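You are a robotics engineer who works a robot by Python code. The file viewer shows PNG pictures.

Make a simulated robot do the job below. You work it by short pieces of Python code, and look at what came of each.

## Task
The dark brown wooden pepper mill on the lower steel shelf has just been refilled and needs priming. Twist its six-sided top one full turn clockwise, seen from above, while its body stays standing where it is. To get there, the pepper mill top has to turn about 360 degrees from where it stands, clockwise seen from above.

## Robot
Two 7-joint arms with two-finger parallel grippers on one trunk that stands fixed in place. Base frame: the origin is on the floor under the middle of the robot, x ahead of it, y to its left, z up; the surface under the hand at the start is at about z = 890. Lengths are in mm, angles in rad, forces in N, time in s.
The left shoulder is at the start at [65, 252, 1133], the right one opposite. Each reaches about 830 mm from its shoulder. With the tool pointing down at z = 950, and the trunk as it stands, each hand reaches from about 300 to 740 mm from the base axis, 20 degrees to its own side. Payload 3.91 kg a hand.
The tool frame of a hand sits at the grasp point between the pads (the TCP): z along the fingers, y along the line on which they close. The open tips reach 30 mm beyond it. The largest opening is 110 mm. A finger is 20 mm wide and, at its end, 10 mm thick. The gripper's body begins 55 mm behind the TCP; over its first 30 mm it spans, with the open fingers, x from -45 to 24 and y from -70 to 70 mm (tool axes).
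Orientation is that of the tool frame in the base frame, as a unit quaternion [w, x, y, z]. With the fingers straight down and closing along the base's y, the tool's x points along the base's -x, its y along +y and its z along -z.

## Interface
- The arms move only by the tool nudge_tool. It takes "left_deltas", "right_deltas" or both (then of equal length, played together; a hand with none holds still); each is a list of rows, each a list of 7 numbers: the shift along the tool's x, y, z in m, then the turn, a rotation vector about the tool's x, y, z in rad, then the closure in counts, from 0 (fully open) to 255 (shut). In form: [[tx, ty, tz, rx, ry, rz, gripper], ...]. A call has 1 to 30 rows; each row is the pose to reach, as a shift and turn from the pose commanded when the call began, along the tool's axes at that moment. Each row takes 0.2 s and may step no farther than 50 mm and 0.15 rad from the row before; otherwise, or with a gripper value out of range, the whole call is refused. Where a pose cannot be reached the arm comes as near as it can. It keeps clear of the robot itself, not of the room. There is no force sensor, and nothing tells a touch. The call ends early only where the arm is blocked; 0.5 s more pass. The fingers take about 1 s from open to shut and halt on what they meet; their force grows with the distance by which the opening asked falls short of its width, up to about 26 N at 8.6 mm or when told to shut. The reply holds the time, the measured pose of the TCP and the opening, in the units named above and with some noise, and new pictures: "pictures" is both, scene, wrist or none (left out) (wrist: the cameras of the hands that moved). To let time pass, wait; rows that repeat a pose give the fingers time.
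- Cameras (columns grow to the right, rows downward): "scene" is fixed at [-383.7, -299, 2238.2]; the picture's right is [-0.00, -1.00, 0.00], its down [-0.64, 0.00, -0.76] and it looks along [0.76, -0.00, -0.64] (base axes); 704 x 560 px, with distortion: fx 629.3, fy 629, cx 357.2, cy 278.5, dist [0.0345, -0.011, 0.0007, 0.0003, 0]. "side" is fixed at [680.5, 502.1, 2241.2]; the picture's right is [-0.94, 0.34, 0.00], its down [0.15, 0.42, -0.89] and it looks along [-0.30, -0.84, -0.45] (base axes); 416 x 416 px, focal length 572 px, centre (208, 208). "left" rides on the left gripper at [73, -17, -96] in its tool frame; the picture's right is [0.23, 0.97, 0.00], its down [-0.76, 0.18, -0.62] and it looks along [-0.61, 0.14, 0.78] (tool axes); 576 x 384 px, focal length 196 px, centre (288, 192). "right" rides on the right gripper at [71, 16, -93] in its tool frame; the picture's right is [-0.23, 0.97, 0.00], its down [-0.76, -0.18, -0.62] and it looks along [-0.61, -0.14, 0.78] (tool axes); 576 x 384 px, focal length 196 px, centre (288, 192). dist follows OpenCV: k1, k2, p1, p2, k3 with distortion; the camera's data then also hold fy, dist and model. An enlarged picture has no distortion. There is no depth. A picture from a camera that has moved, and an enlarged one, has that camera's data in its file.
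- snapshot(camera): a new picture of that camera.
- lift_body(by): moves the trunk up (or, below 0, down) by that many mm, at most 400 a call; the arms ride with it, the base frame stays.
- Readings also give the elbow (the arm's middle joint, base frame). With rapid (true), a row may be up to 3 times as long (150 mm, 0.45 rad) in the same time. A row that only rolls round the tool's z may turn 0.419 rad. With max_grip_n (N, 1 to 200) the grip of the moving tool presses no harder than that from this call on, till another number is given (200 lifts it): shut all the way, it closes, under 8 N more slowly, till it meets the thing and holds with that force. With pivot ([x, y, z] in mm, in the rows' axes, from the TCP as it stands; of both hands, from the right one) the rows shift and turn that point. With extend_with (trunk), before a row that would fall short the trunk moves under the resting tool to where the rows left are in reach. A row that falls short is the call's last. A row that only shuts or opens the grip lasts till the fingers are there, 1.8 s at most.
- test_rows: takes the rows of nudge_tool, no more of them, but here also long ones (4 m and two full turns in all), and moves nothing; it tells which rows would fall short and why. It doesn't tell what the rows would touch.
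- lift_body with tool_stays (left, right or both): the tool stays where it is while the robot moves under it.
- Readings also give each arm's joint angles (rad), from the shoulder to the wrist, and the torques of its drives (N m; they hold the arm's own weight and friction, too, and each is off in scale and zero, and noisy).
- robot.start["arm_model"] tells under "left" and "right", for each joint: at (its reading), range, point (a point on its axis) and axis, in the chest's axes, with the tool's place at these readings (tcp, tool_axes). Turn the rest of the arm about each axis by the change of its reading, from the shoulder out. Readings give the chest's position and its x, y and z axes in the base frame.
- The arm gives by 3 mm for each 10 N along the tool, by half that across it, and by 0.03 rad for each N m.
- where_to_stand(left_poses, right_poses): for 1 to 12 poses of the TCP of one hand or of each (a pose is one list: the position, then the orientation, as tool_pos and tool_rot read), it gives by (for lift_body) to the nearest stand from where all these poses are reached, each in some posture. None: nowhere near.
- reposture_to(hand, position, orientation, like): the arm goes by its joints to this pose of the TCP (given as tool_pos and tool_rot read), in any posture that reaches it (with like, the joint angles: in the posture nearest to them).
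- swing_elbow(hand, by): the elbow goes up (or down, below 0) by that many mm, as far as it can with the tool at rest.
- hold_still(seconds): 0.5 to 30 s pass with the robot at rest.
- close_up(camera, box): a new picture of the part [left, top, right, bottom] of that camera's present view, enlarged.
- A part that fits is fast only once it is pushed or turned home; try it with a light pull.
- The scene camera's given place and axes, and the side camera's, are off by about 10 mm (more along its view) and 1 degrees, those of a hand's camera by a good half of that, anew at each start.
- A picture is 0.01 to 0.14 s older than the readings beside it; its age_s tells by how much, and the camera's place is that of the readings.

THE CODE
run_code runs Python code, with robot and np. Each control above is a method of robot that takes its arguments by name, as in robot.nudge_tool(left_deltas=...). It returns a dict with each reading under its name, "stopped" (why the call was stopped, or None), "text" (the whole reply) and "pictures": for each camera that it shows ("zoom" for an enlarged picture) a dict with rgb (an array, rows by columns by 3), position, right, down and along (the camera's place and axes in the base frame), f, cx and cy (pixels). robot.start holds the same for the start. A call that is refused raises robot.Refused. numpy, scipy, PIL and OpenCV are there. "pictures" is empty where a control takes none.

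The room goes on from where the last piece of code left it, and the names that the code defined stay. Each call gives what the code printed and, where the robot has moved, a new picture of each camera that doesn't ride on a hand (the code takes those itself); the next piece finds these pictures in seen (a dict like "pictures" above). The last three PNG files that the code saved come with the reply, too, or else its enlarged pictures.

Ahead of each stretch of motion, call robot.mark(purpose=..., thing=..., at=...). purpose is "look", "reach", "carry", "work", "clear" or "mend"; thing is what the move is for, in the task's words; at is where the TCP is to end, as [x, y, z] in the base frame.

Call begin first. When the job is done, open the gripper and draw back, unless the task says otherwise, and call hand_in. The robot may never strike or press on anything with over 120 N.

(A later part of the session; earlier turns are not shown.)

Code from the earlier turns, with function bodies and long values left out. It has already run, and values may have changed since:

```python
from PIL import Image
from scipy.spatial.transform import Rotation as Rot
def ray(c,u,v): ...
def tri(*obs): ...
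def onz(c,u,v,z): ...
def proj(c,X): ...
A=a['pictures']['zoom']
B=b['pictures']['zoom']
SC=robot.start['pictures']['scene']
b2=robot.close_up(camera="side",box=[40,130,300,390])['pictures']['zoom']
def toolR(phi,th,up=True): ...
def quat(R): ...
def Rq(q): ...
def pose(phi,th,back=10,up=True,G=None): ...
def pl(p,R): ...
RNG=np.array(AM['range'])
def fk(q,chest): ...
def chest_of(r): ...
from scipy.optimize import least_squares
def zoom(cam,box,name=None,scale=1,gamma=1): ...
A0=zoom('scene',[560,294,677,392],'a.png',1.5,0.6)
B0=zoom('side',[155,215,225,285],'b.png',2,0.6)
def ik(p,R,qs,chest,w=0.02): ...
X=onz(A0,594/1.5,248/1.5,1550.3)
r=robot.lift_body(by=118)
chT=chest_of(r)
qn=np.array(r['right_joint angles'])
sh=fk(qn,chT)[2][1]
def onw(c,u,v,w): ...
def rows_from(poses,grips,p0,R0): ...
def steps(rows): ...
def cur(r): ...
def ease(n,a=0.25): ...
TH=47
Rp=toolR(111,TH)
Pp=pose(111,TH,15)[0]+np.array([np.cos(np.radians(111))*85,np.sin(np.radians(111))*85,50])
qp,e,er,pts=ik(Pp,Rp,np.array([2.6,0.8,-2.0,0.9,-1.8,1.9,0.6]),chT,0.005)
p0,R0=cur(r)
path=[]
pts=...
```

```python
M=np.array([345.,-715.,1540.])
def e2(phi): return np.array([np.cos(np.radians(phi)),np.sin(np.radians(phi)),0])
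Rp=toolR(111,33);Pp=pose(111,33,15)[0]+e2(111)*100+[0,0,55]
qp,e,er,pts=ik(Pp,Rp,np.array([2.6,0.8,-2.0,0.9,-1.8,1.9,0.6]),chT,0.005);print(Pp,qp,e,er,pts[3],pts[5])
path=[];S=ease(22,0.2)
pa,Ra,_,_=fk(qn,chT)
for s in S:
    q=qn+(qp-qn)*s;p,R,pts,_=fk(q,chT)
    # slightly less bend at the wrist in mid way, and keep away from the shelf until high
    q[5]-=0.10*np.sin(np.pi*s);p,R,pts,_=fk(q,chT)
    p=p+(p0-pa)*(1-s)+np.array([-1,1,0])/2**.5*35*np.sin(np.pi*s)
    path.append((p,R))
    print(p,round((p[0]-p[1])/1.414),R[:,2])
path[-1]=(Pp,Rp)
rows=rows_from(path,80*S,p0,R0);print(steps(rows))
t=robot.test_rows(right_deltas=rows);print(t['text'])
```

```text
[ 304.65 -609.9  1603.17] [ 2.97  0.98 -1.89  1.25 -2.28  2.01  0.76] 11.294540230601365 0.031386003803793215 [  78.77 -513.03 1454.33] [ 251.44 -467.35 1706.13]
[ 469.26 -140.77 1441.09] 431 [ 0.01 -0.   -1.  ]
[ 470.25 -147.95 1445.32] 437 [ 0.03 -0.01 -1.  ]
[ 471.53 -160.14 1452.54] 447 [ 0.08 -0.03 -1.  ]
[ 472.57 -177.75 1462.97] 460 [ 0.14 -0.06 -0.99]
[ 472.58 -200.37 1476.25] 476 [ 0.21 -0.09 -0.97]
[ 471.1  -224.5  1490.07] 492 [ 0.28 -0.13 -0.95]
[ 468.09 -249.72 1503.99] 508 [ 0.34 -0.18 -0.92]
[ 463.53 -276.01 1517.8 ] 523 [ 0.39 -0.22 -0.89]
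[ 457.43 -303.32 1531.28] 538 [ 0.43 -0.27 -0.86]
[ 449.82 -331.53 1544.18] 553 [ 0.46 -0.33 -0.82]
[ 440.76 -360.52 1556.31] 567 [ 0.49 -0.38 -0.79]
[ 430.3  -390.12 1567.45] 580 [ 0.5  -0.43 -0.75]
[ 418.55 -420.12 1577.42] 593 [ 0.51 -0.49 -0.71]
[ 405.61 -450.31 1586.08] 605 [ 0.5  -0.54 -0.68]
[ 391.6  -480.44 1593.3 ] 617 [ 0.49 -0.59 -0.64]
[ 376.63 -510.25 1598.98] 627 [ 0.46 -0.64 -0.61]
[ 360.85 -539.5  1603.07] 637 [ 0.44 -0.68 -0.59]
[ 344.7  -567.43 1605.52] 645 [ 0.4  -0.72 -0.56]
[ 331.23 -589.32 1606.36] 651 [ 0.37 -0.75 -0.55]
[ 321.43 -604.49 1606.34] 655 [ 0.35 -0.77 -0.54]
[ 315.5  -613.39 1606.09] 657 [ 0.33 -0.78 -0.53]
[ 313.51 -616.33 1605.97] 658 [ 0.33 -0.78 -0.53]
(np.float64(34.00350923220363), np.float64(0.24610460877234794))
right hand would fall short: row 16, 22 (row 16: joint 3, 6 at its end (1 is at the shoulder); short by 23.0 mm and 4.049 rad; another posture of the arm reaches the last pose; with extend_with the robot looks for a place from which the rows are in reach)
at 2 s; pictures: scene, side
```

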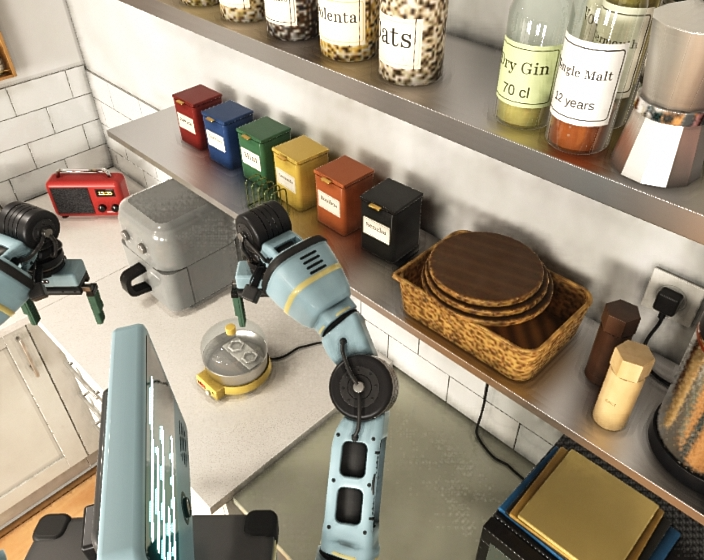

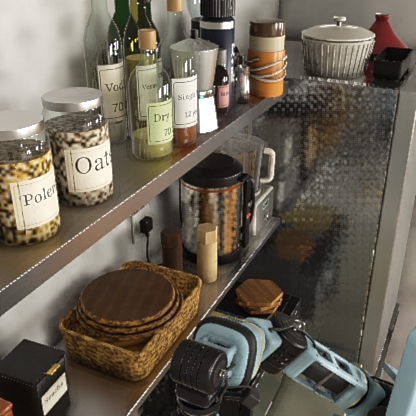

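```python
from scipy.optimize import minimize
def ikm(p,R,qs,chest):
    # maximise the smallest joint margin
    def eq(v):
        pp,RR,_,_=fk(v[:7],chest);return np.concatenate([(pp-p)/200,Rot.from_matrix(RR@R.T).as_rotvec()])
    s=minimize(lambda v:-v[7],np.append(qs,0),method='SLSQP',constraints=[{'type':'eq','fun':eq},{'type':'ineq','fun':lambda v:np.concatenate([v[:7]-RNG[:,0]-v[7],RNG[:,1]-v[:7]-v[7]])}],options={'maxiter':80})
    return s.x[:7],s.x[7],np.abs(eq(s.x)).max()
qs=np.array([2.8,0.9,-2.0,0.8,-2.0,1.85,0.6])
for th in (42,46):
    for phi in (90,95,111,130,150,155):
        q,m,e=ikm(*pose(phi,th,15),qs,chT);print(th,phi,q,round(m,3),round(e,4))
for th,b,u in [(46,0,30),(46,20,30),(42,30,40),(38,50,45),(30,70,50),(25,90,55),(20,100,55),(15,110,60)]:
    p,R=pose(111,th,15);q,m,e=ikm(p+e2(111)*b+[0,0,u],R,qs,chT);print(th,b,u,q,round(m,3),round(e,4))
```

```text
42 90 [ 2.82  0.81 -2.21  0.71 -2.16  1.86  0.88] 0.143 0.0
42 95 [ 2.83  0.87 -2.11  0.78 -2.21  1.87  0.83] 0.134 0.0
42 111 [ 2.83  1.   -1.86  0.93 -2.27  1.87  0.62] 0.141 0.0
42 130 [ 2.79  1.09 -1.65  0.97 -2.21  1.83  0.34] 0.174 0.0
42 150 [ 2.77  1.11 -1.49  0.87 -2.08  1.81 -0.  ] 0.197 0.0
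42 155 [ 2.77  1.1  -1.46  0.81 -2.05  1.81 -0.1 ] 0.197 0.0
46 90 [ 2.8   0.73 -2.28  0.53 -2.03  1.84  0.82] 0.17 0.0
46 95 [ 2.82  0.8  -2.16  0.63 -2.11  1.86  0.78] 0.151 0.0
46 111 [ 2.83  0.94 -1.9   0.8  -2.2   1.87  0.58] 0.139 0.0
46 130 [ 2.81  1.02 -1.69  0.85 -2.17  1.85  0.3 ] 0.158 0.0
46 150 [ 2.79  1.03 -1.54  0.73 -2.07  1.83 -0.05] 0.173 0.0
46 155 [ 2.79  1.02 -1.51  0.67 -2.04  1.83 -0.15] 0.174 0.0
46 0 30 [ 2.78  0.79 -1.81  0.52 -2.28  1.82  0.44] 0.186 0.0
46 20 30 [ 2.85  0.85 -1.91  0.71 -2.2   1.89  0.54] 0.115 0.0
42 30 40 [ 2.87  0.89 -1.88  0.84 -2.25  1.91  0.59] 0.095 0.0
38 50 45 [ 2.91  0.95 -1.89  1.03 -2.27  1.95  0.66] 0.054 0.0
30 70 50 [ 2.94  1.02 -1.87  1.27 -2.35  1.98  0.73] 0.032 0.0
25 90 55 [ 2.96  1.05 -1.87  1.4  -2.39  2.    0.77] 0.009 0.0
20 100 55 [ 2.96  1.09 -1.86  1.52 -2.45  2.    0.79] 0.008 0.0
15 110 60 [ 2.95  1.12 -1.85  1.6  -2.51  1.99  0.8 ] 0.013 0.0
at 2 s; pictures: none, as the robot has not moved
```

```python
def unwrap(rows):
    prev=np.zeros(3);out=[]
    for w in rows:
        v=np.array(w[3:6]);n=np.linalg.norm(v)
        if n>1e-6:
            alt=v*(1-2*np.pi/n)
            if np.linalg.norm(alt-prev)<np.linalg.norm(v-prev): v=alt
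        prev=v;out.append(w[:3]+[float(x) for x in v]+w[6:])
    return out
Rp=toolR(111,32);Pp=pose(111,32,15)[0]+e2(111)*45+e2(21)*45+[0,0,58]
qp,m,e=ikm(Pp,Rp,qs,chT);print(Pp,qp,m,e,fk(qp,chT)[2][5])
def mk(S):
    path=[]
    for s in S:
        q=qn+(qp-qn)*s;q[5]-=0.15*np.sin(np.pi*s);p,R,pts,_=fk(q,chT)
        p=p+(p0-pa)*(1-s)
        path.append((p,R))
    return path
S=ease(36,0.15);path=mk(S);path[-1]=(Pp,Rp)
for p,R in path[::2]: print(p,round((p[0]-p[1])/1.414),R[:,2],p-190*R[:,2])
rows=unwrap(rows_from(path,80*S,p0,R0));print(steps(rows),rows[-1])
t=robot.test_rows(right_deltas=rows[1::2]);print(t['text'])
```

```text
[ 366.33 -644.99 1605.95] [ 2.82  0.88 -1.85  0.99 -2.33  1.86  0.7 ] 0.14946119153915058 5.681943093804876e-10 [ 308.59 -494.6  1706.59]
[ 469.6  -139.6  1440.26] 431 [ 0. -0. -1.] [ 469.49 -139.48 1630.26]
[ 475.11 -149.3  1444.85] 442 [ 0.04 -0.01 -1.  ] [ 467.6 -148.3 1634.7]
[ 485.45 -169.51 1454.6 ] 463 [ 0.12 -0.02 -0.99] [ 463.4  -165.99 1643.29]
[ 497.58 -198.26 1468.71] 492 [ 0.21 -0.04 -0.98] [ 456.95 -189.77 1654.13]
[ 507.35 -229.09 1483.89] 521 [ 0.3  -0.08 -0.95] [ 449.54 -213.78 1664.24]
[ 514.19 -261.64 1499.67] 549 [ 0.38 -0.13 -0.91] [ 441.26 -237.79 1673.49]
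[ 517.77 -295.67 1515.62] 575 [ 0.45 -0.18 -0.87] [ 432.17 -261.78 1681.82]
[ 517.83 -330.89 1531.29] 600 [ 0.5  -0.24 -0.83] [ 422.32 -285.69 1689.2 ]
[ 514.24 -366.97 1546.24] 623 [ 0.54 -0.3  -0.79] [ 411.79 -309.5  1695.57]
[ 506.99 -403.52 1560.07] 644 [ 0.56 -0.37 -0.74] [ 400.62 -333.16 1700.91]
[ 496.15 -440.17 1572.45] 662 [ 0.56 -0.44 -0.7 ] [ 388.9  -356.63 1705.18]
[ 481.89 -476.51 1583.09] 678 [ 0.55 -0.51 -0.66] [ 376.67 -379.87 1708.35]
[ 464.47 -512.15 1591.8 ] 691 [ 0.53 -0.58 -0.62] [ 364.03 -402.85 1710.41]
[ 444.19 -546.71 1598.47] 701 [ 0.49 -0.64 -0.59] [ 351.03 -425.53 1711.32]
[ 421.46 -579.84 1603.03] 708 [ 0.44 -0.69 -0.57] [ 337.74 -447.86 1711.08]
[ 396.89 -611.03 1605.52] 713 [ 0.38 -0.74 -0.55] [ 324.35 -469.66 1709.7 ]
[ 377.53 -633.07 1606.09] 715 [ 0.33 -0.78 -0.54] [ 314.27 -485.66 1707.92]
[ 367.58 -643.68 1605.98] 715 [ 0.31 -0.79 -0.53] [ 309.21 -493.57 1706.79]
(np.float64(20.3235283686873), np.float64(0.14421121753605867)) [0.10189170804221237, -0.5071222517773525, -0.16503061435975278, -1.9240331005745412, -1.3129275966468492, 3.4684908874370923, 80.0]
every row is in reach
at 2 s; pictures: scene, side
```

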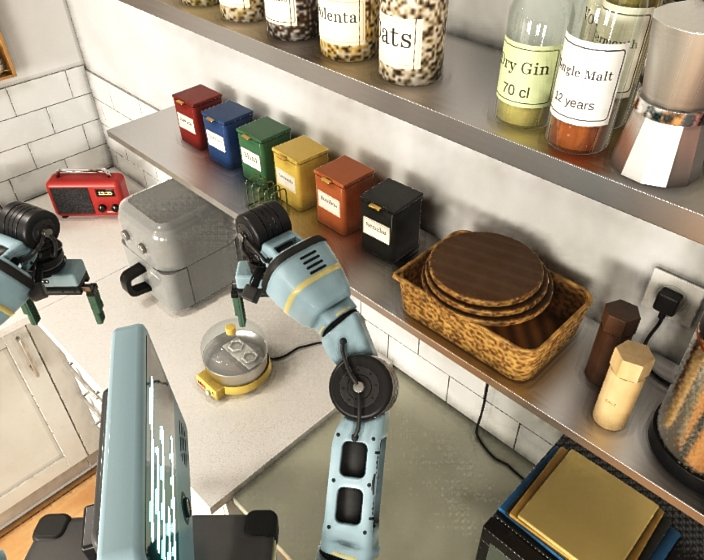

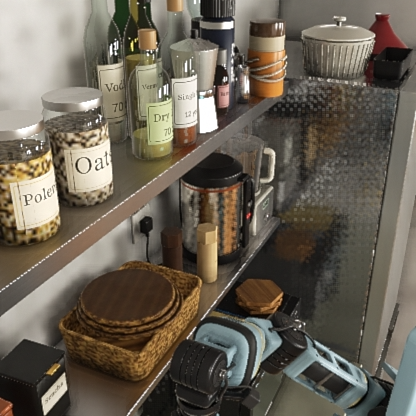

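```python
def handpts(gap):
    P=[]
    for sy in (-1,1):
        for x in (-10,10):
            for z in np.linspace(-55,30,9):
                P+= [[x,sy*gap/2,z],[x,sy*(gap/2+(10 if z>5 else 16)),z]]
    for x in (-45,24):
        for y in np.linspace(-70,70,15):
            for z in (-55,-85,-110): P.append([x,y,z])
    for dx in (-18,18):
        for dy in (-18,18):
            for dz in (-18,18): P.append([71+dx,16+dy,-93+dz])
    return np.array(P,float)
def clear(p,R,gap=110):
    P=p+handpts(gap)@R.T;w=(P[:,0]-P[:,1])/2**.5;s=(P[:,0]+P[:,1])/2**.5
    top=np.where(s>-215,1520,1552)
    lo=np.hypot(np.maximum(610-w,0),np.maximum(P[:,2]-top,0)).min()
    W=p-190*R[:,2]
    up=min(np.hypot(np.maximum(600-w,0),np.maximum(1805-P[:,2],0)).min(),np.hypot(max(600-(W[0]-W[1])/2**.5,0),max(1805-W[2],0))-50)
    return round(lo),round(up)
def mk(S,dip=0.2,inn=60,up=15):
    path=[]
    for s in S:
        b=np.sin(np.pi*s)
        q=qn+(qp-qn)*s;q[5]-=dip*b;p,R,pts,_=fk(q,chT)
        p=p+(p0-pa)*(1-s)+np.array([-1,1,0])/2**.5*inn*b+[0,0,up*b]
        path.append((p,R))
    return path
S=np.linspace(0,1,15)[1:]
for dip,inn,up in [(0.2,45,22),(0.3,50,25)]:
    path=mk(S,dip,inn,up);print()
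    for s,(p,R) in zip(S,path):
        q,m,e=ikm(p,R,qn+(qp-qn)*s,chT)
        print(round(s,2),p,clear(p,R),round(m,2),round(e,3),round(np.linalg.norm(p-190*R[:,2]-sh)))
```

```text
0.07 [ 479.16 -159.32 1458.79] (91, 179) 0.23 0.0 602
0.14 [ 487.52 -183.22 1479.47] (90, 165) 0.25 0.0 600
0.21 [ 493.46 -210.36 1501.08] (90, 152) 0.26 0.0 599
0.29 [ 496.59 -240.83 1522.79] (48, 140) 0.25 0.0 597
0.36 [ 496.62 -274.54 1543.73] (31, 128) 0.25 0.0 595
0.43 [ 493.43 -311.24 1563.04] (51, 110) 0.24 0.0 593
0.5 [ 487.02 -350.54 1579.98] (35, 98) 0.23 0.0 592
0.57 [ 477.47 -391.93 1593.96] (18, 83) 0.22 0.0 590
0.64 [ 464.94 -434.81 1604.57] (17, 73) 0.2 0.0 590
0.71 [ 449.63 -478.45 1611.6 ] (28, 61) 0.19 0.0 589
0.79 [ 431.79 -522.07 1615.04] (38, 52) 0.18 0.0 589
0.86 [ 411.73 -564.87 1615.02] (47, 49) 0.17 0.0 589
0.93 [ 389.78 -606.06 1611.85] (48, 53) 0.16 0.0 591
1.0 [ 366.33 -644.99 1605.95] (30, 53) 0.15 0.0 592

0.07 [ 481.68 -155.93 1459.87] (92, 179) 0.24 0.0 602
0.14 [ 492.62 -177.07 1482.4 ] (91, 165) 0.27 0.0 600
0.21 [ 500.87 -202.16 1506.39] (91, 153) 0.28 0.0 598
0.29 [ 505.8  -231.28 1530.68] (52, 141) 0.29 0.0 597
0.36 [ 507.05 -264.32 1554.02] (46, 123) 0.29 0.0 595
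0.43 [ 504.48 -300.98 1575.24] (50, 102) 0.28 0.0 593
0.5 [ 498.15 -340.84 1593.35] (32, 90) 0.27 0.0 592
0.57 [ 488.2  -383.34 1607.62] (23, 74) 0.26 0.0 590
0.64 [ 474.81 -427.74 1617.62] (30, 64) 0.24 0.0 589
0.71 [ 458.22 -473.18 1623.19] (40, 50) 0.23 0.0 589
0.79 [ 438.67 -518.67 1624.41] (48, 44) 0.21 0.0 589
0.86 [ 416.51 -563.12 1621.6 ] (55, 44) 0.19 0.0 589
0.93 [ 392.21 -605.52 1615.25] (51, 51) 0.17 0.0 590
1.0 [ 366.33 -644.99 1605.95] (30, 53) 0.15 0.0 592
at 2 s; pictures: none, as the robot has not moved
```

```python
S1=0.80*ease(30,0.12)
path=mk(S1,0.32,90,22)
print([clear(p,R) for p,R in path])
rows=unwrap(rows_from(path,80*S1/0.8,p0,R0));print(steps(rows),rows[-1],path[-1])
t=robot.test_rows(right_deltas=rows);print(t['text'])
q,m,e=ikm(*path[-1],qp,chT);print(q,m)
```

```text
[(99, 194), (99, 192), (99, 190), (100, 187), (102, 184), (105, 181), (109, 178), (114, 176), (114, 174), (99, 172), (85, 169), (74, 159), (69, 148), (67, 137), (69, 128), (74, 121), (79, 114), (71, 109), (63, 105), (55, 101), (48, 91), (43, 83), (37, 76), (35, 71), (38, 59), (42, 50), (46, 46), (48, 45), (49, 44), (50, 44)]
(np.float64(22.119170972842063), np.float64(0.1377444863191876)) [0.04904353823699265, -0.37287013995266466, -0.18331474124608096, -1.2293485558085648, -1.0801583546108455, 2.925541323003464, 80.0] (array([ 419.48, -510.8 , 1623.86]), array([[ 0.71, -0.42,  0.56],
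       [ 0.05, -0.77, -0.64],
       [ 0.7 ,  0.48, -0.53]]))
every row is in reach
[ 2.8   0.77 -1.78  1.12 -2.05  1.84  0.15] 0.16397493671184799
at 2 s; pictures: scene, side
```

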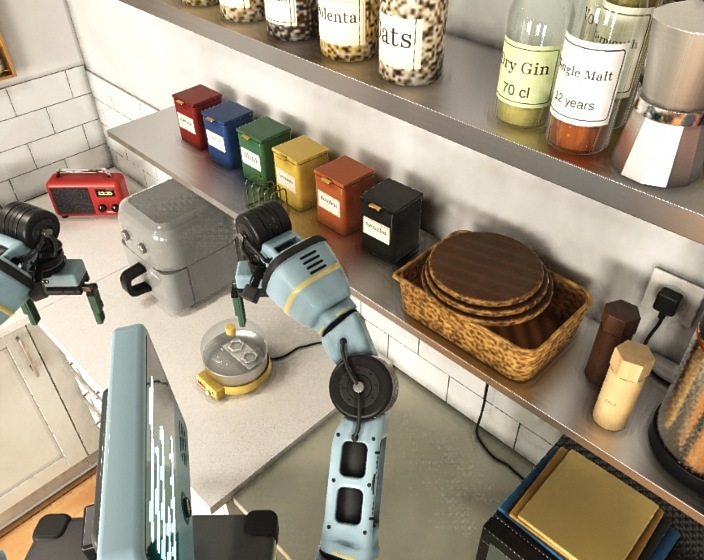

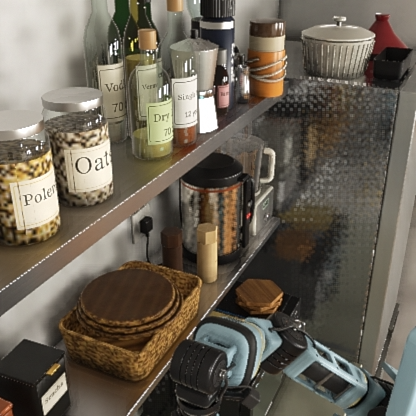

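```python
robot.mark(purpose="reach",thing="pepper mill top",at=[341,-705,1551])
r=robot.nudge_tool(right_deltas=rows);print(r['text'])
r1=r;cmd=path[-1]
p,R=cur(r);print(p-cmd[0],Rot.from_matrix(R@cmd[1].T).as_rotvec())
H1=robot.snapshot(camera='right')['pictures']['right'];Image.fromarray(H1['rgb']).resize((1152,768),Image.LANCZOS).save('a.png')
print(proj(H1,[343,-717,1550]))
```

```text
t: 8.5
left_tool_pos: [483.7, 252.6, 1432.1]
left_tool_rot: [0.002, 0.0, 1.0, -0.001]
left_finger_gap: 110.1
left_joint angles: [2.468, 0.412, -1.892, 0.899, -1.014, 2.014, -2.642]
left_joint torques: [17.96, -2.25, 3.77, -1.83, 0.17, 0.01, 0.15]
left_elbow: [236.3, 362.4, 1473.8]
right_tool_pos: [415.0, -511.0, 1624.2]
right_tool_rot: [0.32, 0.869, -0.102, 0.364]
right_finger_gap: 75.2
right_joint angles: [2.902, 0.749, -2.0, 1.124, -1.906, 1.758, 0.182]
right_joint torques: [10.94, -10.21, 4.84, -2.24, -0.43, -0.63, -0.25]
right_elbow: [106.4, -460.0, 1498.6]
right joints allow a turn about the tool's z of: [2.793, -3.142]
trunk travel left (down, up): [-514.0, 0.0]
chest position: [-18.0, 0.0, 1261.9]
chest axes: [[0.9928, 0.0, -0.1196], [0.0, 1.0, 0.0], [0.1196, 0.0, 0.9928]]
[-4.48 -0.2   0.34] [0.   0.   0.01]
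[[416.72 176.81]]
at 9 s; pictures: scene, side, a.png
```

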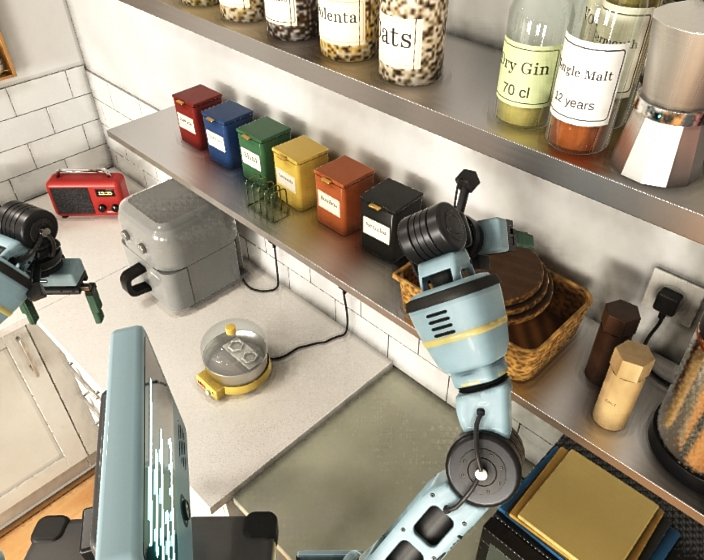

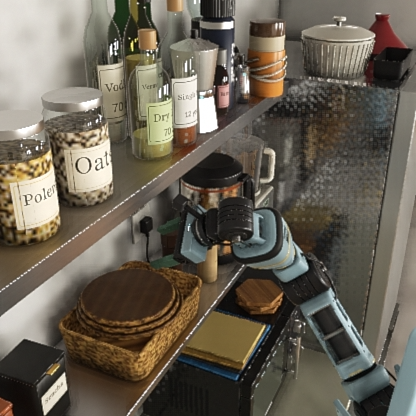

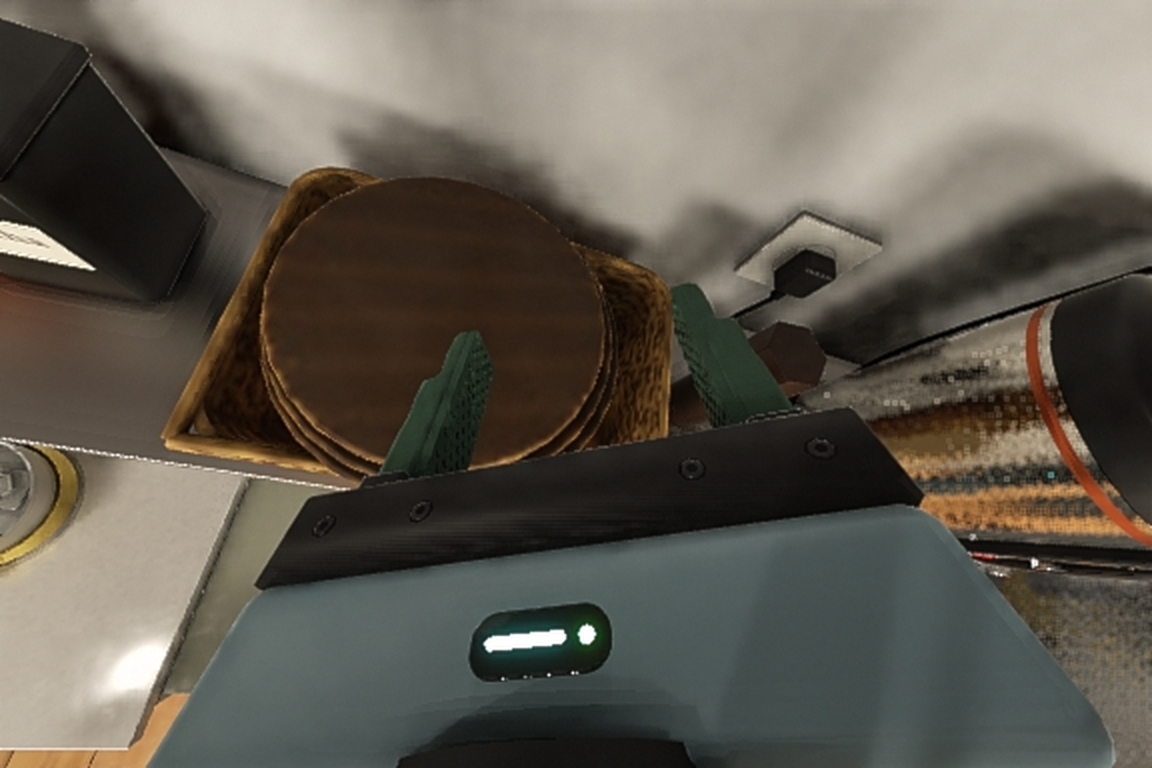

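```python
H1z=zoom('right',[325,95,475,215],'a.png',2,0.6)
S1z=zoom('scene',[430,155,560,270],'b.png',1.4,0.8)
D1z=zoom('side',[120,180,220,280],'c.png',2.2,0.7)
print(H1z['rgb'].shape,S1z['rgb'].shape,D1z['rgb'].shape)
p,R=cur(r1)
for nm,c,k in (('H',H1z,2),('S',S1z,1.4),('D',D1z,2.2)):
    print(nm,proj(c,p+np.array([[0,37.6+5,30],[0,-37.6-5,30],[71,16,-93]])@R.T)*k)
```

```text
(384, 576, 3) (563, 704, 3) (416, 416, 3)
H [[  236.89   372.41]
 [ -498.52   522.09]
 [-3378.18  1900.7 ]]
S [[672.02 635.28]
 [345.65 682.73]
 [286.16 283.01]]
D [[342.45 500.41]
 [278.42 813.56]
 [486.11 298.22]]
at 9 s; pictures: a.png, b.png, c.png
```

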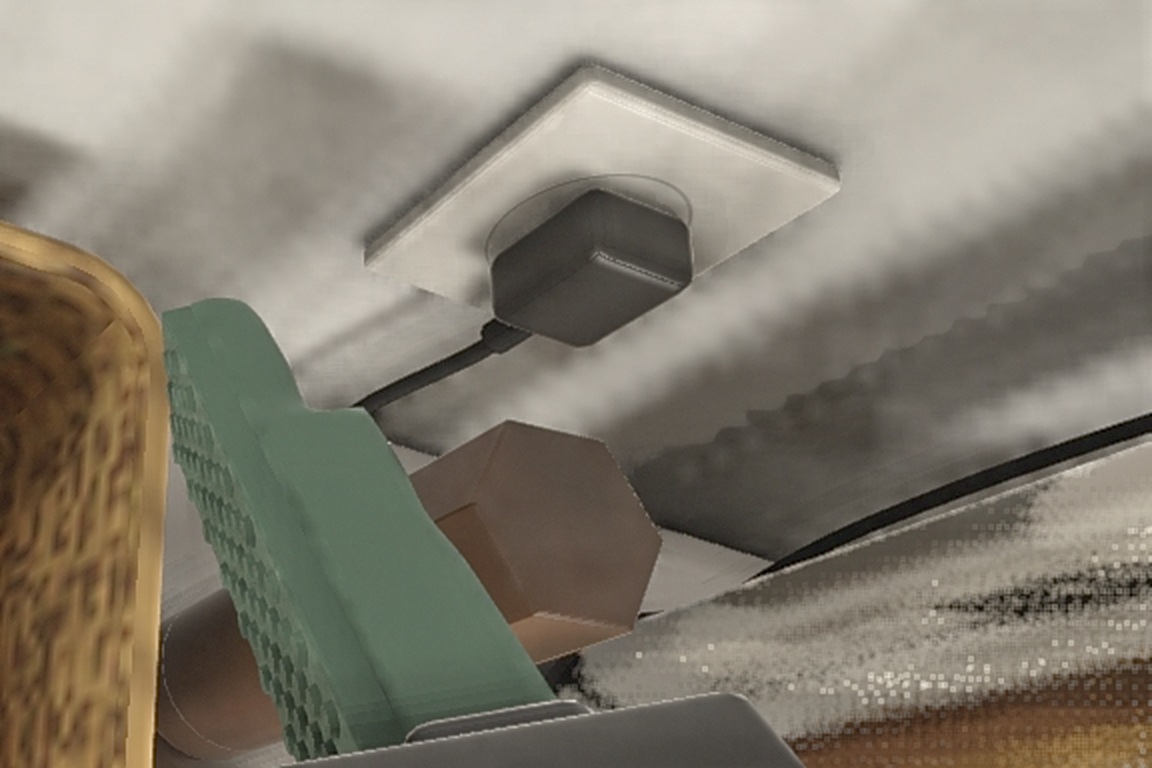

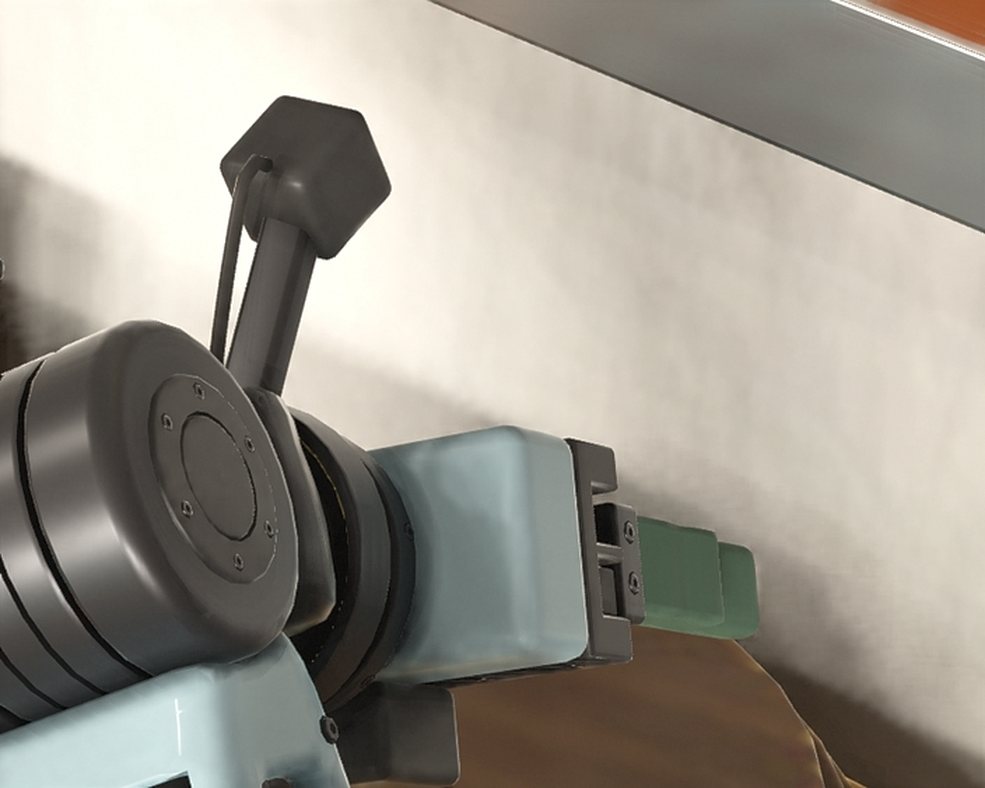

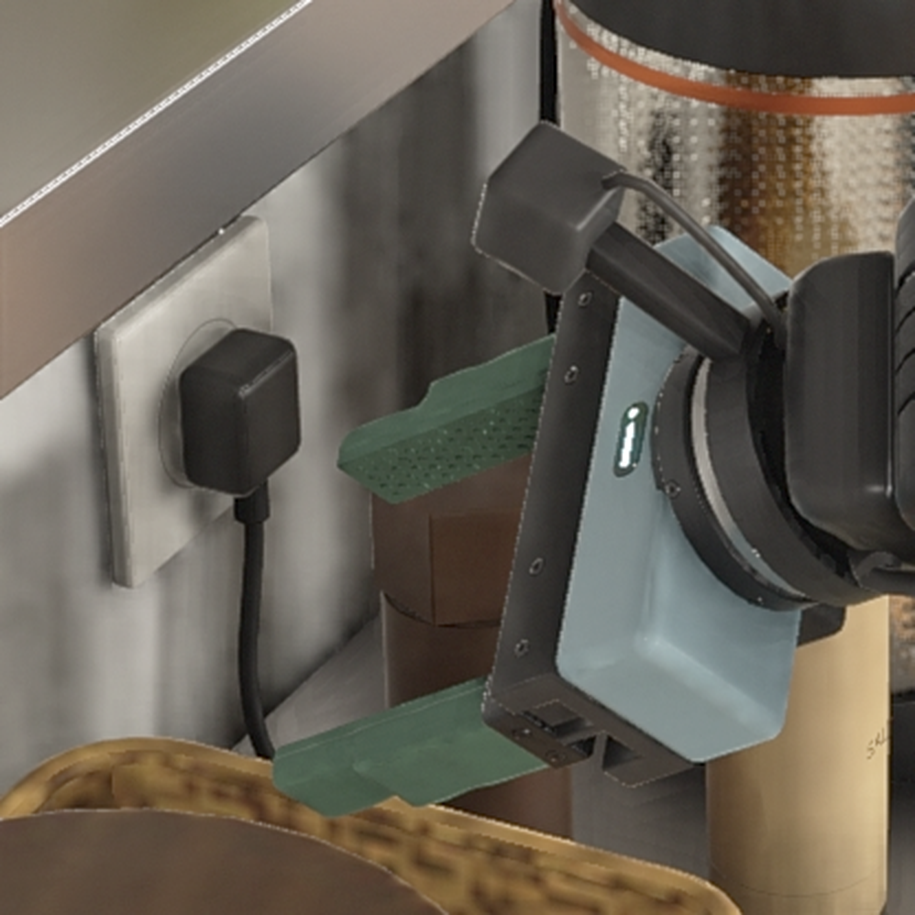

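```python
def corr(c,d,Rt=None):
    # d: 3 shift (mm), 3 rot (rad); for hand cams given in tool axes
    c2=dict(c);t=d[:3] if Rt is None else Rt@d[:3];rv=d[3:] if Rt is None else Rt@d[3:]
    Q=Rot.from_rotvec(rv).as_matrix()
    c2['position']=np.array(c['position'])+t
    for k in ('right','down','along'): c2[k]=Q@np.array(c[k])
    return c2
def hexv(h,k,low=False,R=None,H=None):
    a=np.radians(h[3]+60*k);return np.array([h[0]+R*np.cos(a),h[1]+R*np.sin(a),h[2]-(H if low else 0)])
for uv in [(610,391),(777,441),(842,563),(738,625),(567,571),(502,458)]: print(onz(A0,uv[0]/1.5,uv[1]/1.5,1550.3)-onz(A,419,257,1550.3))
for uv in [(499,178),(518,113),(636,91),(738,127),(722,188),(603,210)]: print(onz(B0,uv[0]/2,uv[1]/2,1550.3)-onz(B,280,94,1550.3))
T1=cur(r1)
# obs: (camera dict, kind, toolpose, scale, target, (u,v), sigma px)
OBS=[]
def add(c,kind,T,sc,items,sig=3):
    for tg,uv in items: OBS.append((c,kind,T,sc,tg,np.array(uv,float),sig))
P_=lambda k,l=0:('pep',k,l)
S_=lambda k,l=0:('salt',k,l)
add(A0,'S',None,1.5,[(P_(5),(549,44)),(P_(4),(693,105)),(P_(3),(720,211)),(P_(2),(594,248)),(P_(1),(447,182)),(P_(0),(426,81)),(P_(2,1),(548,380)),(P_(1,1),(400,315)),(P_(3,1),(671,342)),(('w','plTR'),(1030,68))])
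add(A0,'S',None,1.5,[(S_(5),(610,391)),(S_(4),(777,441)),(S_(3),(842,563)),(S_(2),(738,625)),(S_(1),(567,571)),(S_(0),(502,458))])
add(B0,'D',None,2,[(P_(5),(66,203)),(P_(4),(121,143)),(P_(3),(248,134)),(P_(2),(328,182)),(P_(1),(275,243)),(P_(0),(146,252)),(P_(1,1),(278,385)),(P_(0,1),(150,395))])
add(B0,'D',None,2,[(S_(5),(499,178)),(S_(4),(518,113)),(S_(3),(636,91)),(S_(2),(738,127)),(S_(1),(722,188)),(S_(0),(603,210))])
add(H1z,'H',T1,2,[(P_(5),(507,420)),(P_(0),(473,503)),(P_(1),(533,614)),(P_(2),(635,632)),(P_(3),(662,538)),(P_(4),(604,441)),(('w','soTL'),(590,82)),(('w','soTR'),(838,188)),(('w','soBL'),(367,264)),(('w','plTL'),(597,255)),(('w','plTR'),(686,283))])
add(D1z,'D',T1,2.2,[(('w','soTL'),(110,340)),(('w','soTR'),(262,220)),(('w','soBL'),(130,588)),(('w','plTL'),(243,392)),(('w','plTR'),(292,347))],4)
add(A,'S',None,1,[(('w','soBL'),(444,108)),(('w','soTR'),(666,35))])
add(D1z,'D',T1,2.2,[(('t',(0,37.6,30)),(364,483)),(('t',(0,-46,30)),(299,802)),(('scr',1,1),(585,298)),(('scr',1,0),(571,374)),(('scr',-1,0),(537,565)),(('scr',-1,1),(521,647))],4)
add(S1z,'S',T1,1.4,[(('t',(0,46,30)),(757,592))],6)
add(H1,'H',T1,2,[(('scr',1,1),(820,447)),(('scr',1,0),(692,467)),(('scr',-1,0),(420,510)),(('scr',-1,1),(323,525))],2)
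add(H1,'H',T1,2,[(('t',(9,37.6,29)),(672,289)),(('t',(9,-37.6,29)),(478,332))],4)
WN=['soTL','soTR','soBL','plTL','plTR']
def unpack(v):
    return dict(S=v[0:6],D=v[6:12],H=v[12:18],pep=v[18:22],salt=v[22:26],R=v[26],Hh=v[27],scr=v[28:32],w={n:v[32+3*i:35+3*i] for i,n in enumerate(WN)})
def target(u,tg,T):
    if tg[0] in('pep','salt'): return hexv(u[tg[0]],tg[1],tg[2],u['R'],u['Hh'])
    if tg[0]=='w': return u['w'][tg[1]]
    if tg[0]=='t': return T[0]+T[1]@np.array(tg[1],float)
    if tg[0]=='scr': s=u['scr'];return T[0]+T[1]@np.array([s[0],tg[1]*s[2+tg[2]],s[1]])
def resid(v,show=False):
    u=unpack(v);out=[]
    for c,kind,T,sc,tg,uv,sig in OBS:
        cc=corr(c,u[kind],T[1] if kind=='H' else None)
        e=(proj(cc,target(u,tg,T))[0]+0.0)*sc-uv;out+=list(e/sig)
        if show and np.abs(e/sig).max()>1.5: print(kind,tg,e)
    for k,sp,sr in (('S',12,.017),('D',12,.017),('H',5,.01)): out+=list(u[k][:3]/sp)+list(u[k][3:]/sr)
    out+=[(u['scr'][0]-24)/1.0,(u['scr'][1]+60)/3,(u['pep'][2]-u['salt'][2])/1.0]
    return np.array(out)
v0=np.concatenate([np.zeros(18),[343,-717,1550,51],[252,-704,1550,57],[28,34],[24,-60,25,45],np.tile([400,-810,1550],5)]).astype(float)
def solve(v0):
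    s=least_squares(resid,v0,x_scale='jac',loss='soft_l1');u=unpack(s.x);resid(s.x,True)
    C=np.linalg.pinv(s.jac.T@s.jac);sd=np.sqrt(np.diag(C))
    for k in 'SDH': print(k,u[k][:3],np.degrees(u[k][3:]))
    print('pep',u['pep'],sd[18:22],'salt',u['salt'],u['R'],u['Hh'],u['scr'],s.cost,len(s.fun));return s.x,u
v1,U=solve(v0)
```

```text
[28.04  0.58  0.  ]
[ 15.81 -24.52   0.  ]
[-12.85 -25.44   0.  ]
[-26.83  -2.83   0.  ]
[-14.5   21.98   0.  ]
[11.92 24.71  0.  ]
[28.57  2.98  0.  ]
[ 15.39 -23.03   0.  ]
[-11.85 -23.88   0.  ]
[-26.82  -1.1    0.  ]
[-14.15  23.01   0.  ]
[12.59 23.49  0.  ]
S ('w', 'soBL') [  2.72 -17.49]
D ('t', (0, -46, 30)) [ 1.59 -6.47]
S [  6.06   5.06 -15.29] [ 0.61 -0.09  0.03]
D [ 2.6  -8.1  -6.24] [0.27 0.05 0.16]
H [  7.46   0.66 -12.14] [-0.26 -0.3   0.36]
pep [ 348.99 -706.56 1540.77   50.45] [1.36 2.18 1.77 0.47] salt [ 259.28 -694.7  1540.5    63.17] 27.383610221385574 33.83296157524046 [ 23.63 -62.83  24.86  45.17] 20.849663462530458 143
at 9 s; pictures: none, as the robot has not moved
```

```python
from scipy.spatial.transform import Slerp
chT=chest_of(r);sh=fk(np.array(r['right_joint angles']),chT)[2][1]
M=np.array([349.,-706.6,1531.]);TH=44;PH0=110.5
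cmd=cur(r)
R2=toolR(PH0,TH);P2=pose(PH0,TH,15)[0]+e2(PH0)*12+[0,0,42]
S=ease(14,0.3)
sl=Slerp([0,1],Rot.from_matrix([cmd[1],R2]))
C1=P2+np.array([0,0,30.])+e2(80)*35
path=[((1-s)**2*cmd[0]+2*s*(1-s)*C1+s*s*P2,sl(s).as_matrix()) for s in S]
q=np.array(r['right_joint angles'])
for p,R in path:
    q,m,e=ikm(p,R,q,chT);print(p,clear(p+[0,0,9],R,75),round(m,2),round(np.linalg.norm(p-190*R[:,2]-sh)),(p-190*R[:,2]))
rows=rows_from(path,[80]*len(path),*cmd);print(steps(rows))
print(robot.test_rows(right_deltas=rows)['text'])
```

```text
[ 413.36 -514.38 1623.94] (67, 35) 0.17 574 [ 306.31 -394.22 1724.94]
[ 408.55 -524.34 1623.11] (67, 35) 0.16 575 [ 303.62 -402.9  1724.8 ]
[ 400.89 -540.31 1621.61] (67, 35) 0.16 576 [ 299.54 -416.9  1724.56]
[ 390.94 -561.36 1619.28] (66, 37) 0.15 579 [ 294.71 -435.52 1724.18]
[ 380.23 -584.51 1616.14] (65, 39) 0.14 583 [ 290.21 -456.29 1723.64]
[ 370.75 -605.58 1612.58] (58, 41) 0.14 588 [ 287.05 -475.56 1722.99]
[ 362.55 -624.46 1608.61] (49, 39) 0.13 594 [ 285.19 -493.26 1722.2 ]
[ 355.65 -641.14 1604.25] (42, 34) 0.13 599 [ 284.58 -509.37 1721.25]
[ 350.03 -655.63 1599.49] (35, 31) 0.14 605 [ 285.17 -523.93 1720.1 ]
[ 345.72 -667.88 1594.36] (28, 29) 0.14 611 [ 286.89 -536.85 1718.74]
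[ 343.09 -676.46 1589.75] (21, 29) 0.14 616 [ 289.16 -546.48 1717.41]
[ 341.76 -681.65 1586.29] (16, 30) 0.14 619 [ 291.24 -552.68 1716.34]
[ 341.18 -684.4  1584.15] (13, 30) 0.15 621 [ 292.65 -556.13 1715.65]
[ 341.02 -685.25 1583.42] (12, 31) 0.15 621 [ 293.15 -557.23 1715.4 ]
(np.float64(25.699512043209516), np.float64(0.09265768400851564))
every row is in reach
at 9 s; pictures: scene, side
```

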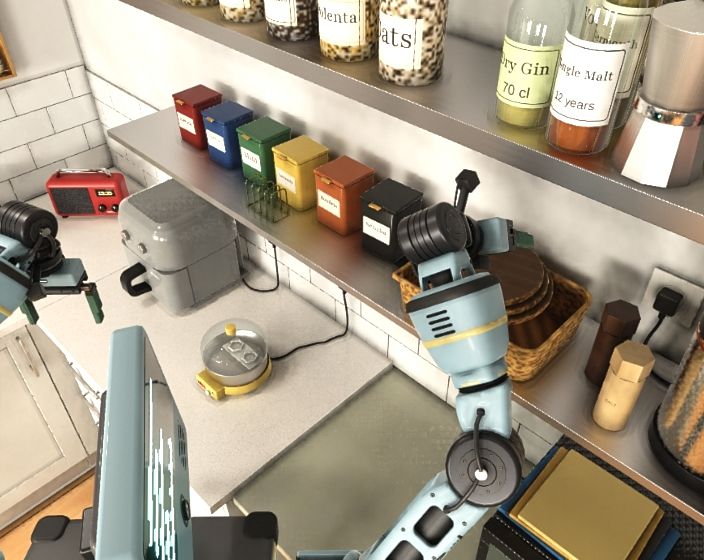

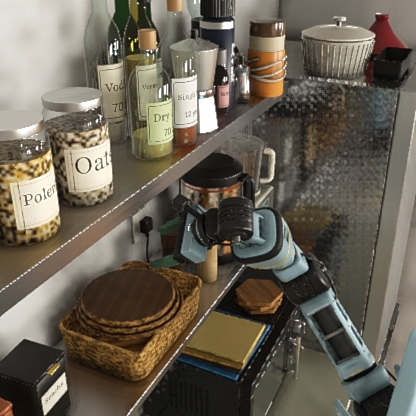

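```python
r=robot.nudge_tool(right_deltas=rows);print(r['text'])
r2=r;cmd=path[-1];T2=cur(r)
print(T2[0]-cmd[0],np.degrees(Rot.from_matrix(T2[1]@cmd[1].T).as_rotvec()))
H2=robot.snapshot(camera='right')['pictures']['right']
H2z=zoom('right',[175,95,385,235],'a.png',2,0.6)
S2z=zoom('scene',[555,255,685,385],'b.png',1.4,0.7)
D2z=zoom('side',[140,175,240,275],'c.png',2.2,0.7)
for nm,c,k in (('H',H2z,2),('S',S2z,1.4),('D',D2z,2.2)):
    cc=corr(c,U[nm],T2[1] if nm=='H' else None)
    print(nm,(proj(cc,[target(U,P_(i),None) for i in range(6)])*k).round().tolist(),(proj(cc,T2[0]+np.array([[0,37.6,30],[0,46,30],[0,-37.6,30],[0,-46,30]])@T2[1].T)*k).round().tolist())
```

```text
t: 11.7
left_tool_pos: [483.6, 252.5, 1432.2]
left_tool_rot: [0.002, 0.0, 1.0, -0.001]
left_finger_gap: 110.1
left_joint angles: [2.473, 0.414, -1.89, 0.901, -1.014, 2.016, -2.641]
left_joint torques: [17.62, -2.09, 3.61, -1.83, 0.18, -0.02, 0.14]
left_elbow: [236.8, 361.8, 1474.6]
right_tool_pos: [341.8, -686.3, 1582.8]
right_tool_rot: [0.224, 0.754, -0.526, 0.324]
right_finger_gap: 75.2
right_joint angles: [2.861, 0.84, -1.991, 0.724, -2.147, 1.843, 0.588]
right_joint torques: [9.29, -13.47, 3.45, 0.1, -0.3, -0.6, -0.27]
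right_elbow: [110.3, -481.2, 1476.1]
right joints allow a turn about the tool's z of: [2.443, -3.491]
trunk travel left (down, up): [-514.0, 0.0]
chest position: [-16.9, -0.4, 1262.3]
chest axes: [[0.9923, 0.0, -0.1239], [0.0, 1.0, 0.0001], [0.1239, -0.0001, 0.9923]]
[ 0.78 -1.05 -0.62] [-0.3  -0.3  -0.23]
H [[510.0, 513.0], [664.0, 568.0], [795.0, 456.0], [763.0, 294.0], [608.0, 248.0], [485.0, 355.0]] [[871.0, 314.0], [932.0, 301.0], [367.0, 421.0], [314.0, 432.0]]
S [[412.0, 293.0], [426.0, 364.0], [531.0, 410.0], [619.0, 383.0], [601.0, 312.0], [498.0, 268.0]] [[635.0, 370.0], [657.0, 392.0], [442.0, 186.0], [421.0, 166.0]]
D [[249.0, 561.0], [350.0, 553.0], [389.0, 506.0], [328.0, 469.0], [229.0, 477.0], [188.0, 523.0]] [[396.0, 404.0], [420.0, 395.0], [172.0, 488.0], [146.0, 498.0]]
at 12 s; pictures: scene, side, a.png, b.png, c.png
```

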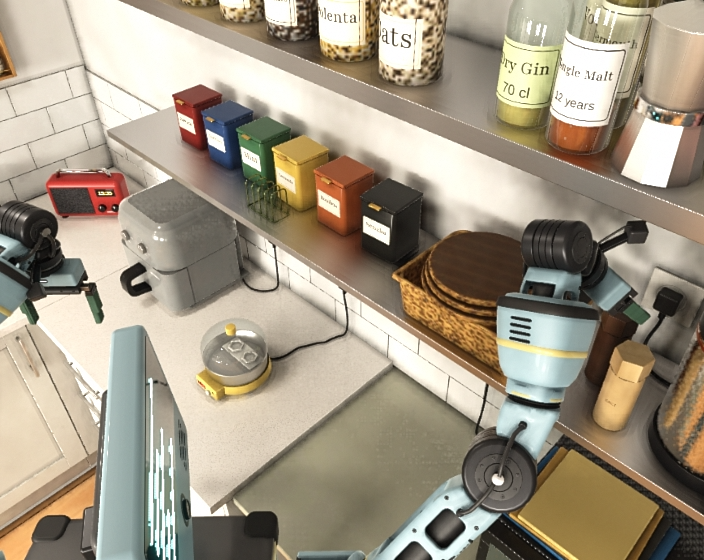

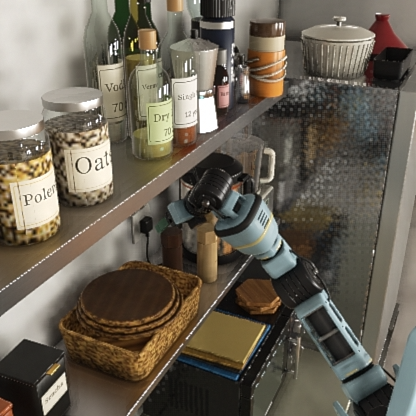

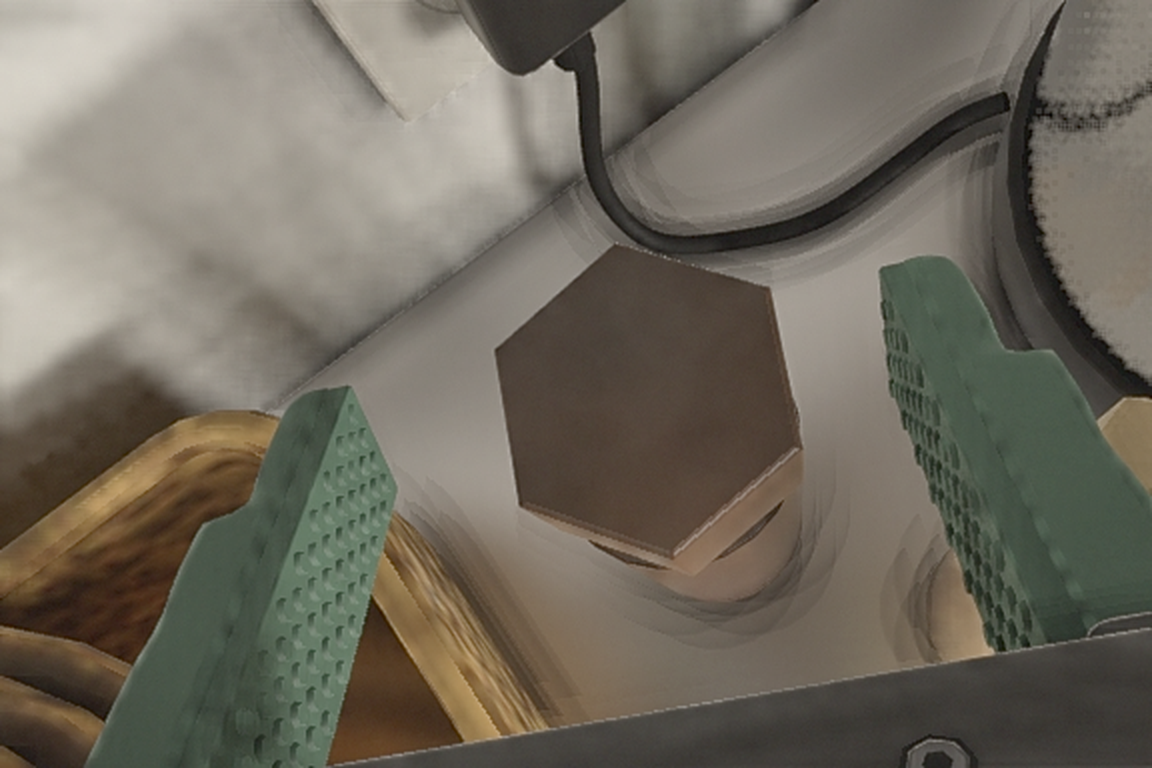

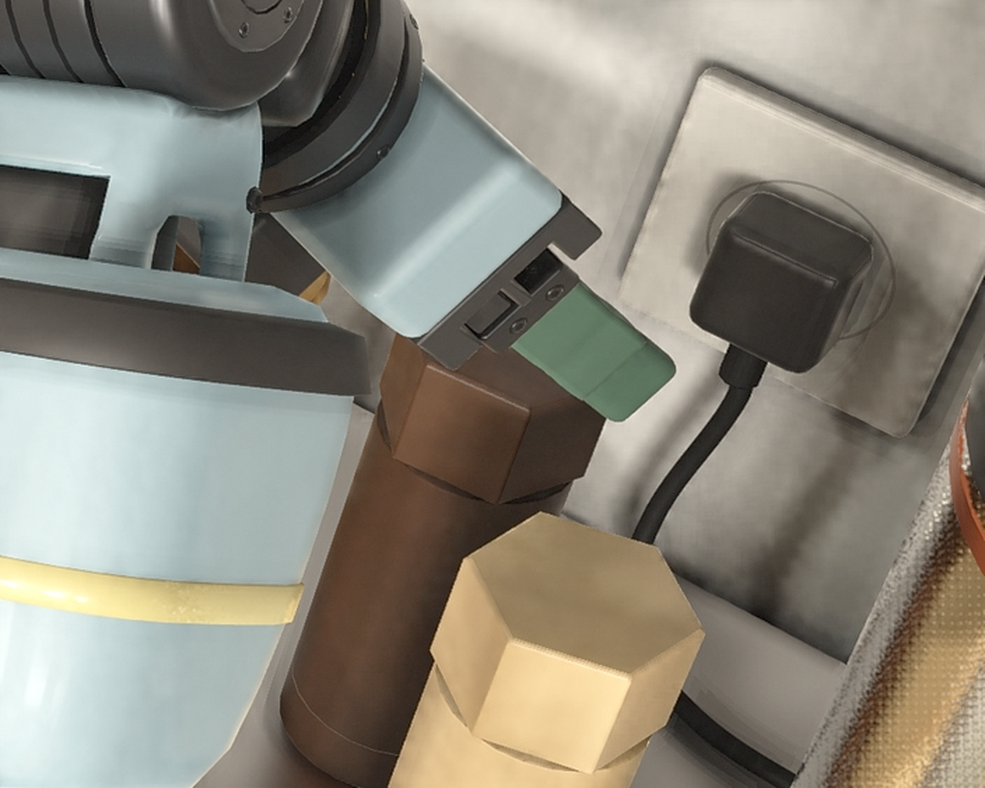

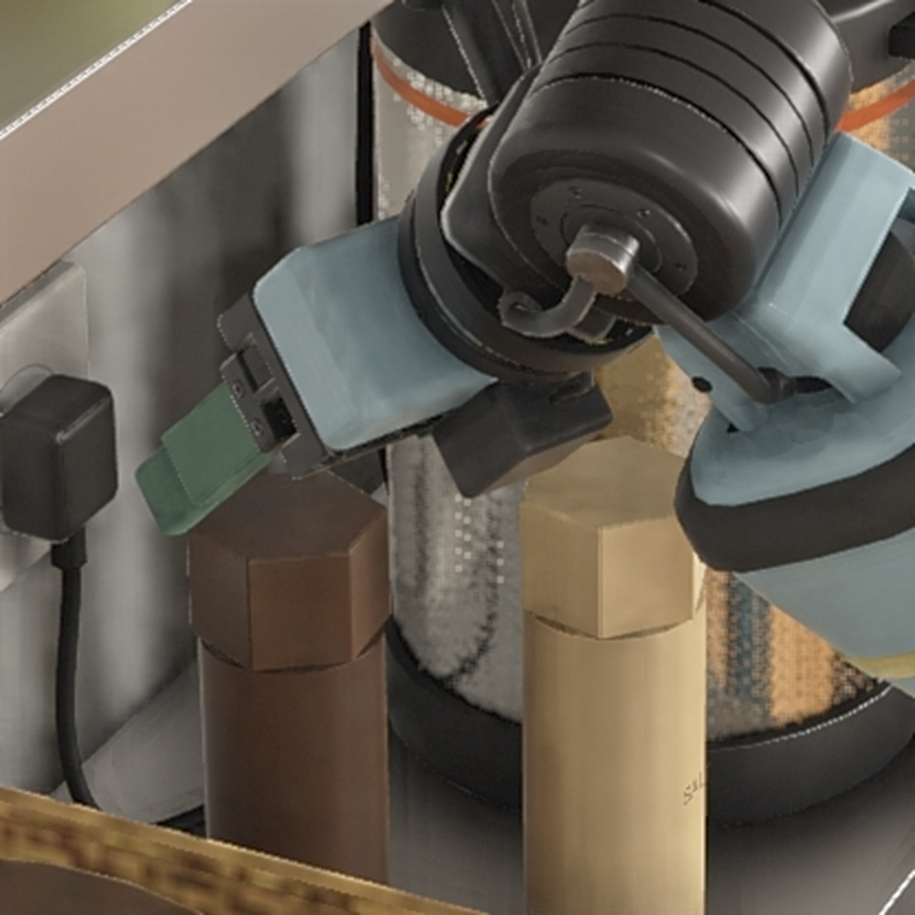

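```python
ps=[robot.snapshot(camera='right') for i in range(4)]
print(ps[0]['text']);print([p_['pictures']['right']['position'] for p_ in ps],H2['position'],H2z['position'])
add(H2z,'H',T2,2,[(P_(0),(520,505)),(P_(1),(674,556)),(P_(2),(800,447)),(P_(3),(770,288)),(P_(4),(616,243)),(P_(5),(495,350)),(P_(1,1),(694,575))],2.5)
add(H2z,'H',T2,2,[(('t',(8,-37.6,30)),(349,386)),(('t',(-8,-37.6,30)),(397,485)),(('t',(8,37.6,30)),(880,269))],7)
add(H2z,'H',T2,2,[(('scr',1,0),(938,763)),(('w','soBL'),(408,120))],5)
add(S2z,'S',T2,1.4,[(('t',(0,45,30)),(650,397))],5)
add(S2z,'S',T2,1.4,[(('w','soTL'),(708,77)),(('w','plTL'),(730,234)),(('w','plTR'),(835,281)),(P_(2),(530,409)),(P_(1),(427,364))],3)
add(D2z,'D',T2,2.2,[(('t',(0,-45,30)),(150,503))],4)
OBS[:]=[o for o in OBS if not(o[0] is A and o[4]==('w','soBL'))]
v2,U=solve(v1)
```

```text
taken
[array([ 317.2, -673.9, 1698.5]), array([ 317.2, -673.9, 1698.5]), array([ 317.2, -673.9, 1698.5]), array([ 317.2, -673.9, 1698.5])] [ 317.2 -673.9 1698.5] [ 317.2 -673.9 1698.5]
H ('t', (-8, -37.6, 30)) [ -5.03 -19.25]
H ('t', (8, 37.6, 30)) [-15.61  -1.39]
H ('scr', 1, 0) [-21.49 -30.84]
S ('t', (0, 45, 30)) [ -3.92 -10.43]
S [ 4.87  5.56 -7.77] [0.62 0.23 0.02]
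D [ 2.08 -3.26 -2.52] [ 0.28 -0.01  0.22]
H [  9.01   0.83 -13.92] [-0.23 -0.25  0.45]
pep [ 348.46 -708.55 1540.07   50.55] [0.5  0.58 1.13 0.32] salt [ 258.34 -696.66 1539.96   63.22] 27.515235545816267 34.092571089563954 [ 24.43 -64.14  25.33  45.63] 34.887046392602485 179
at 12 s; pictures: none, as the robot has not moved
```

```python
def camR(c): return np.stack([c['right'],c['down'],c['along']],1)
for c,rr in ((robot.start['pictures']['right'],robot.start),(H1,r1),(H2,r2)):
    p,R=cur(rr);print(R.T@(c['position']-p),np.round(R.T@camR(c),4).T.tolist())
    pf,Rf,_,_=fk(np.array(rr['right_joint angles']),chest_of(rr));print('  fk-read',pf-p,np.degrees(Rot.from_matrix(Rf@R.T).as_rotvec()))
print(T2[0],cmd[0])
```

```text
[ 72.04  17.77 -92.34] [[-0.2273, 0.9739, -0.0023], [-0.7619, -0.1792, -0.6224], [-0.6066, -0.1397, 0.7826]]
  fk-read [ 0.28  0.07 -0.87] [ 0.12 -0.06  0.06]
[ 71.37  17.33 -93.07] [[-0.2282, 0.9735, -0.0005], [-0.7614, -0.1788, -0.623], [-0.6068, -0.1418, 0.7822]]
  fk-read [-0.29 -0.61 -0.53] [ 0.05  0.05 -0.17]
[ 69.9   18.43 -94.44] [[-0.2257, 0.9741, -0.0002], [-0.7612, -0.1764, -0.6242], [-0.6081, -0.1408, 0.7812]]
  fk-read [-2.08 -0.27  1.14] [ 0.15 -0.02 -0.07]
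[ 341.8 -686.3 1582.8] [ 341.02 -685.25 1583.42]
at 12 s; pictures: none, as the robot has not moved
```

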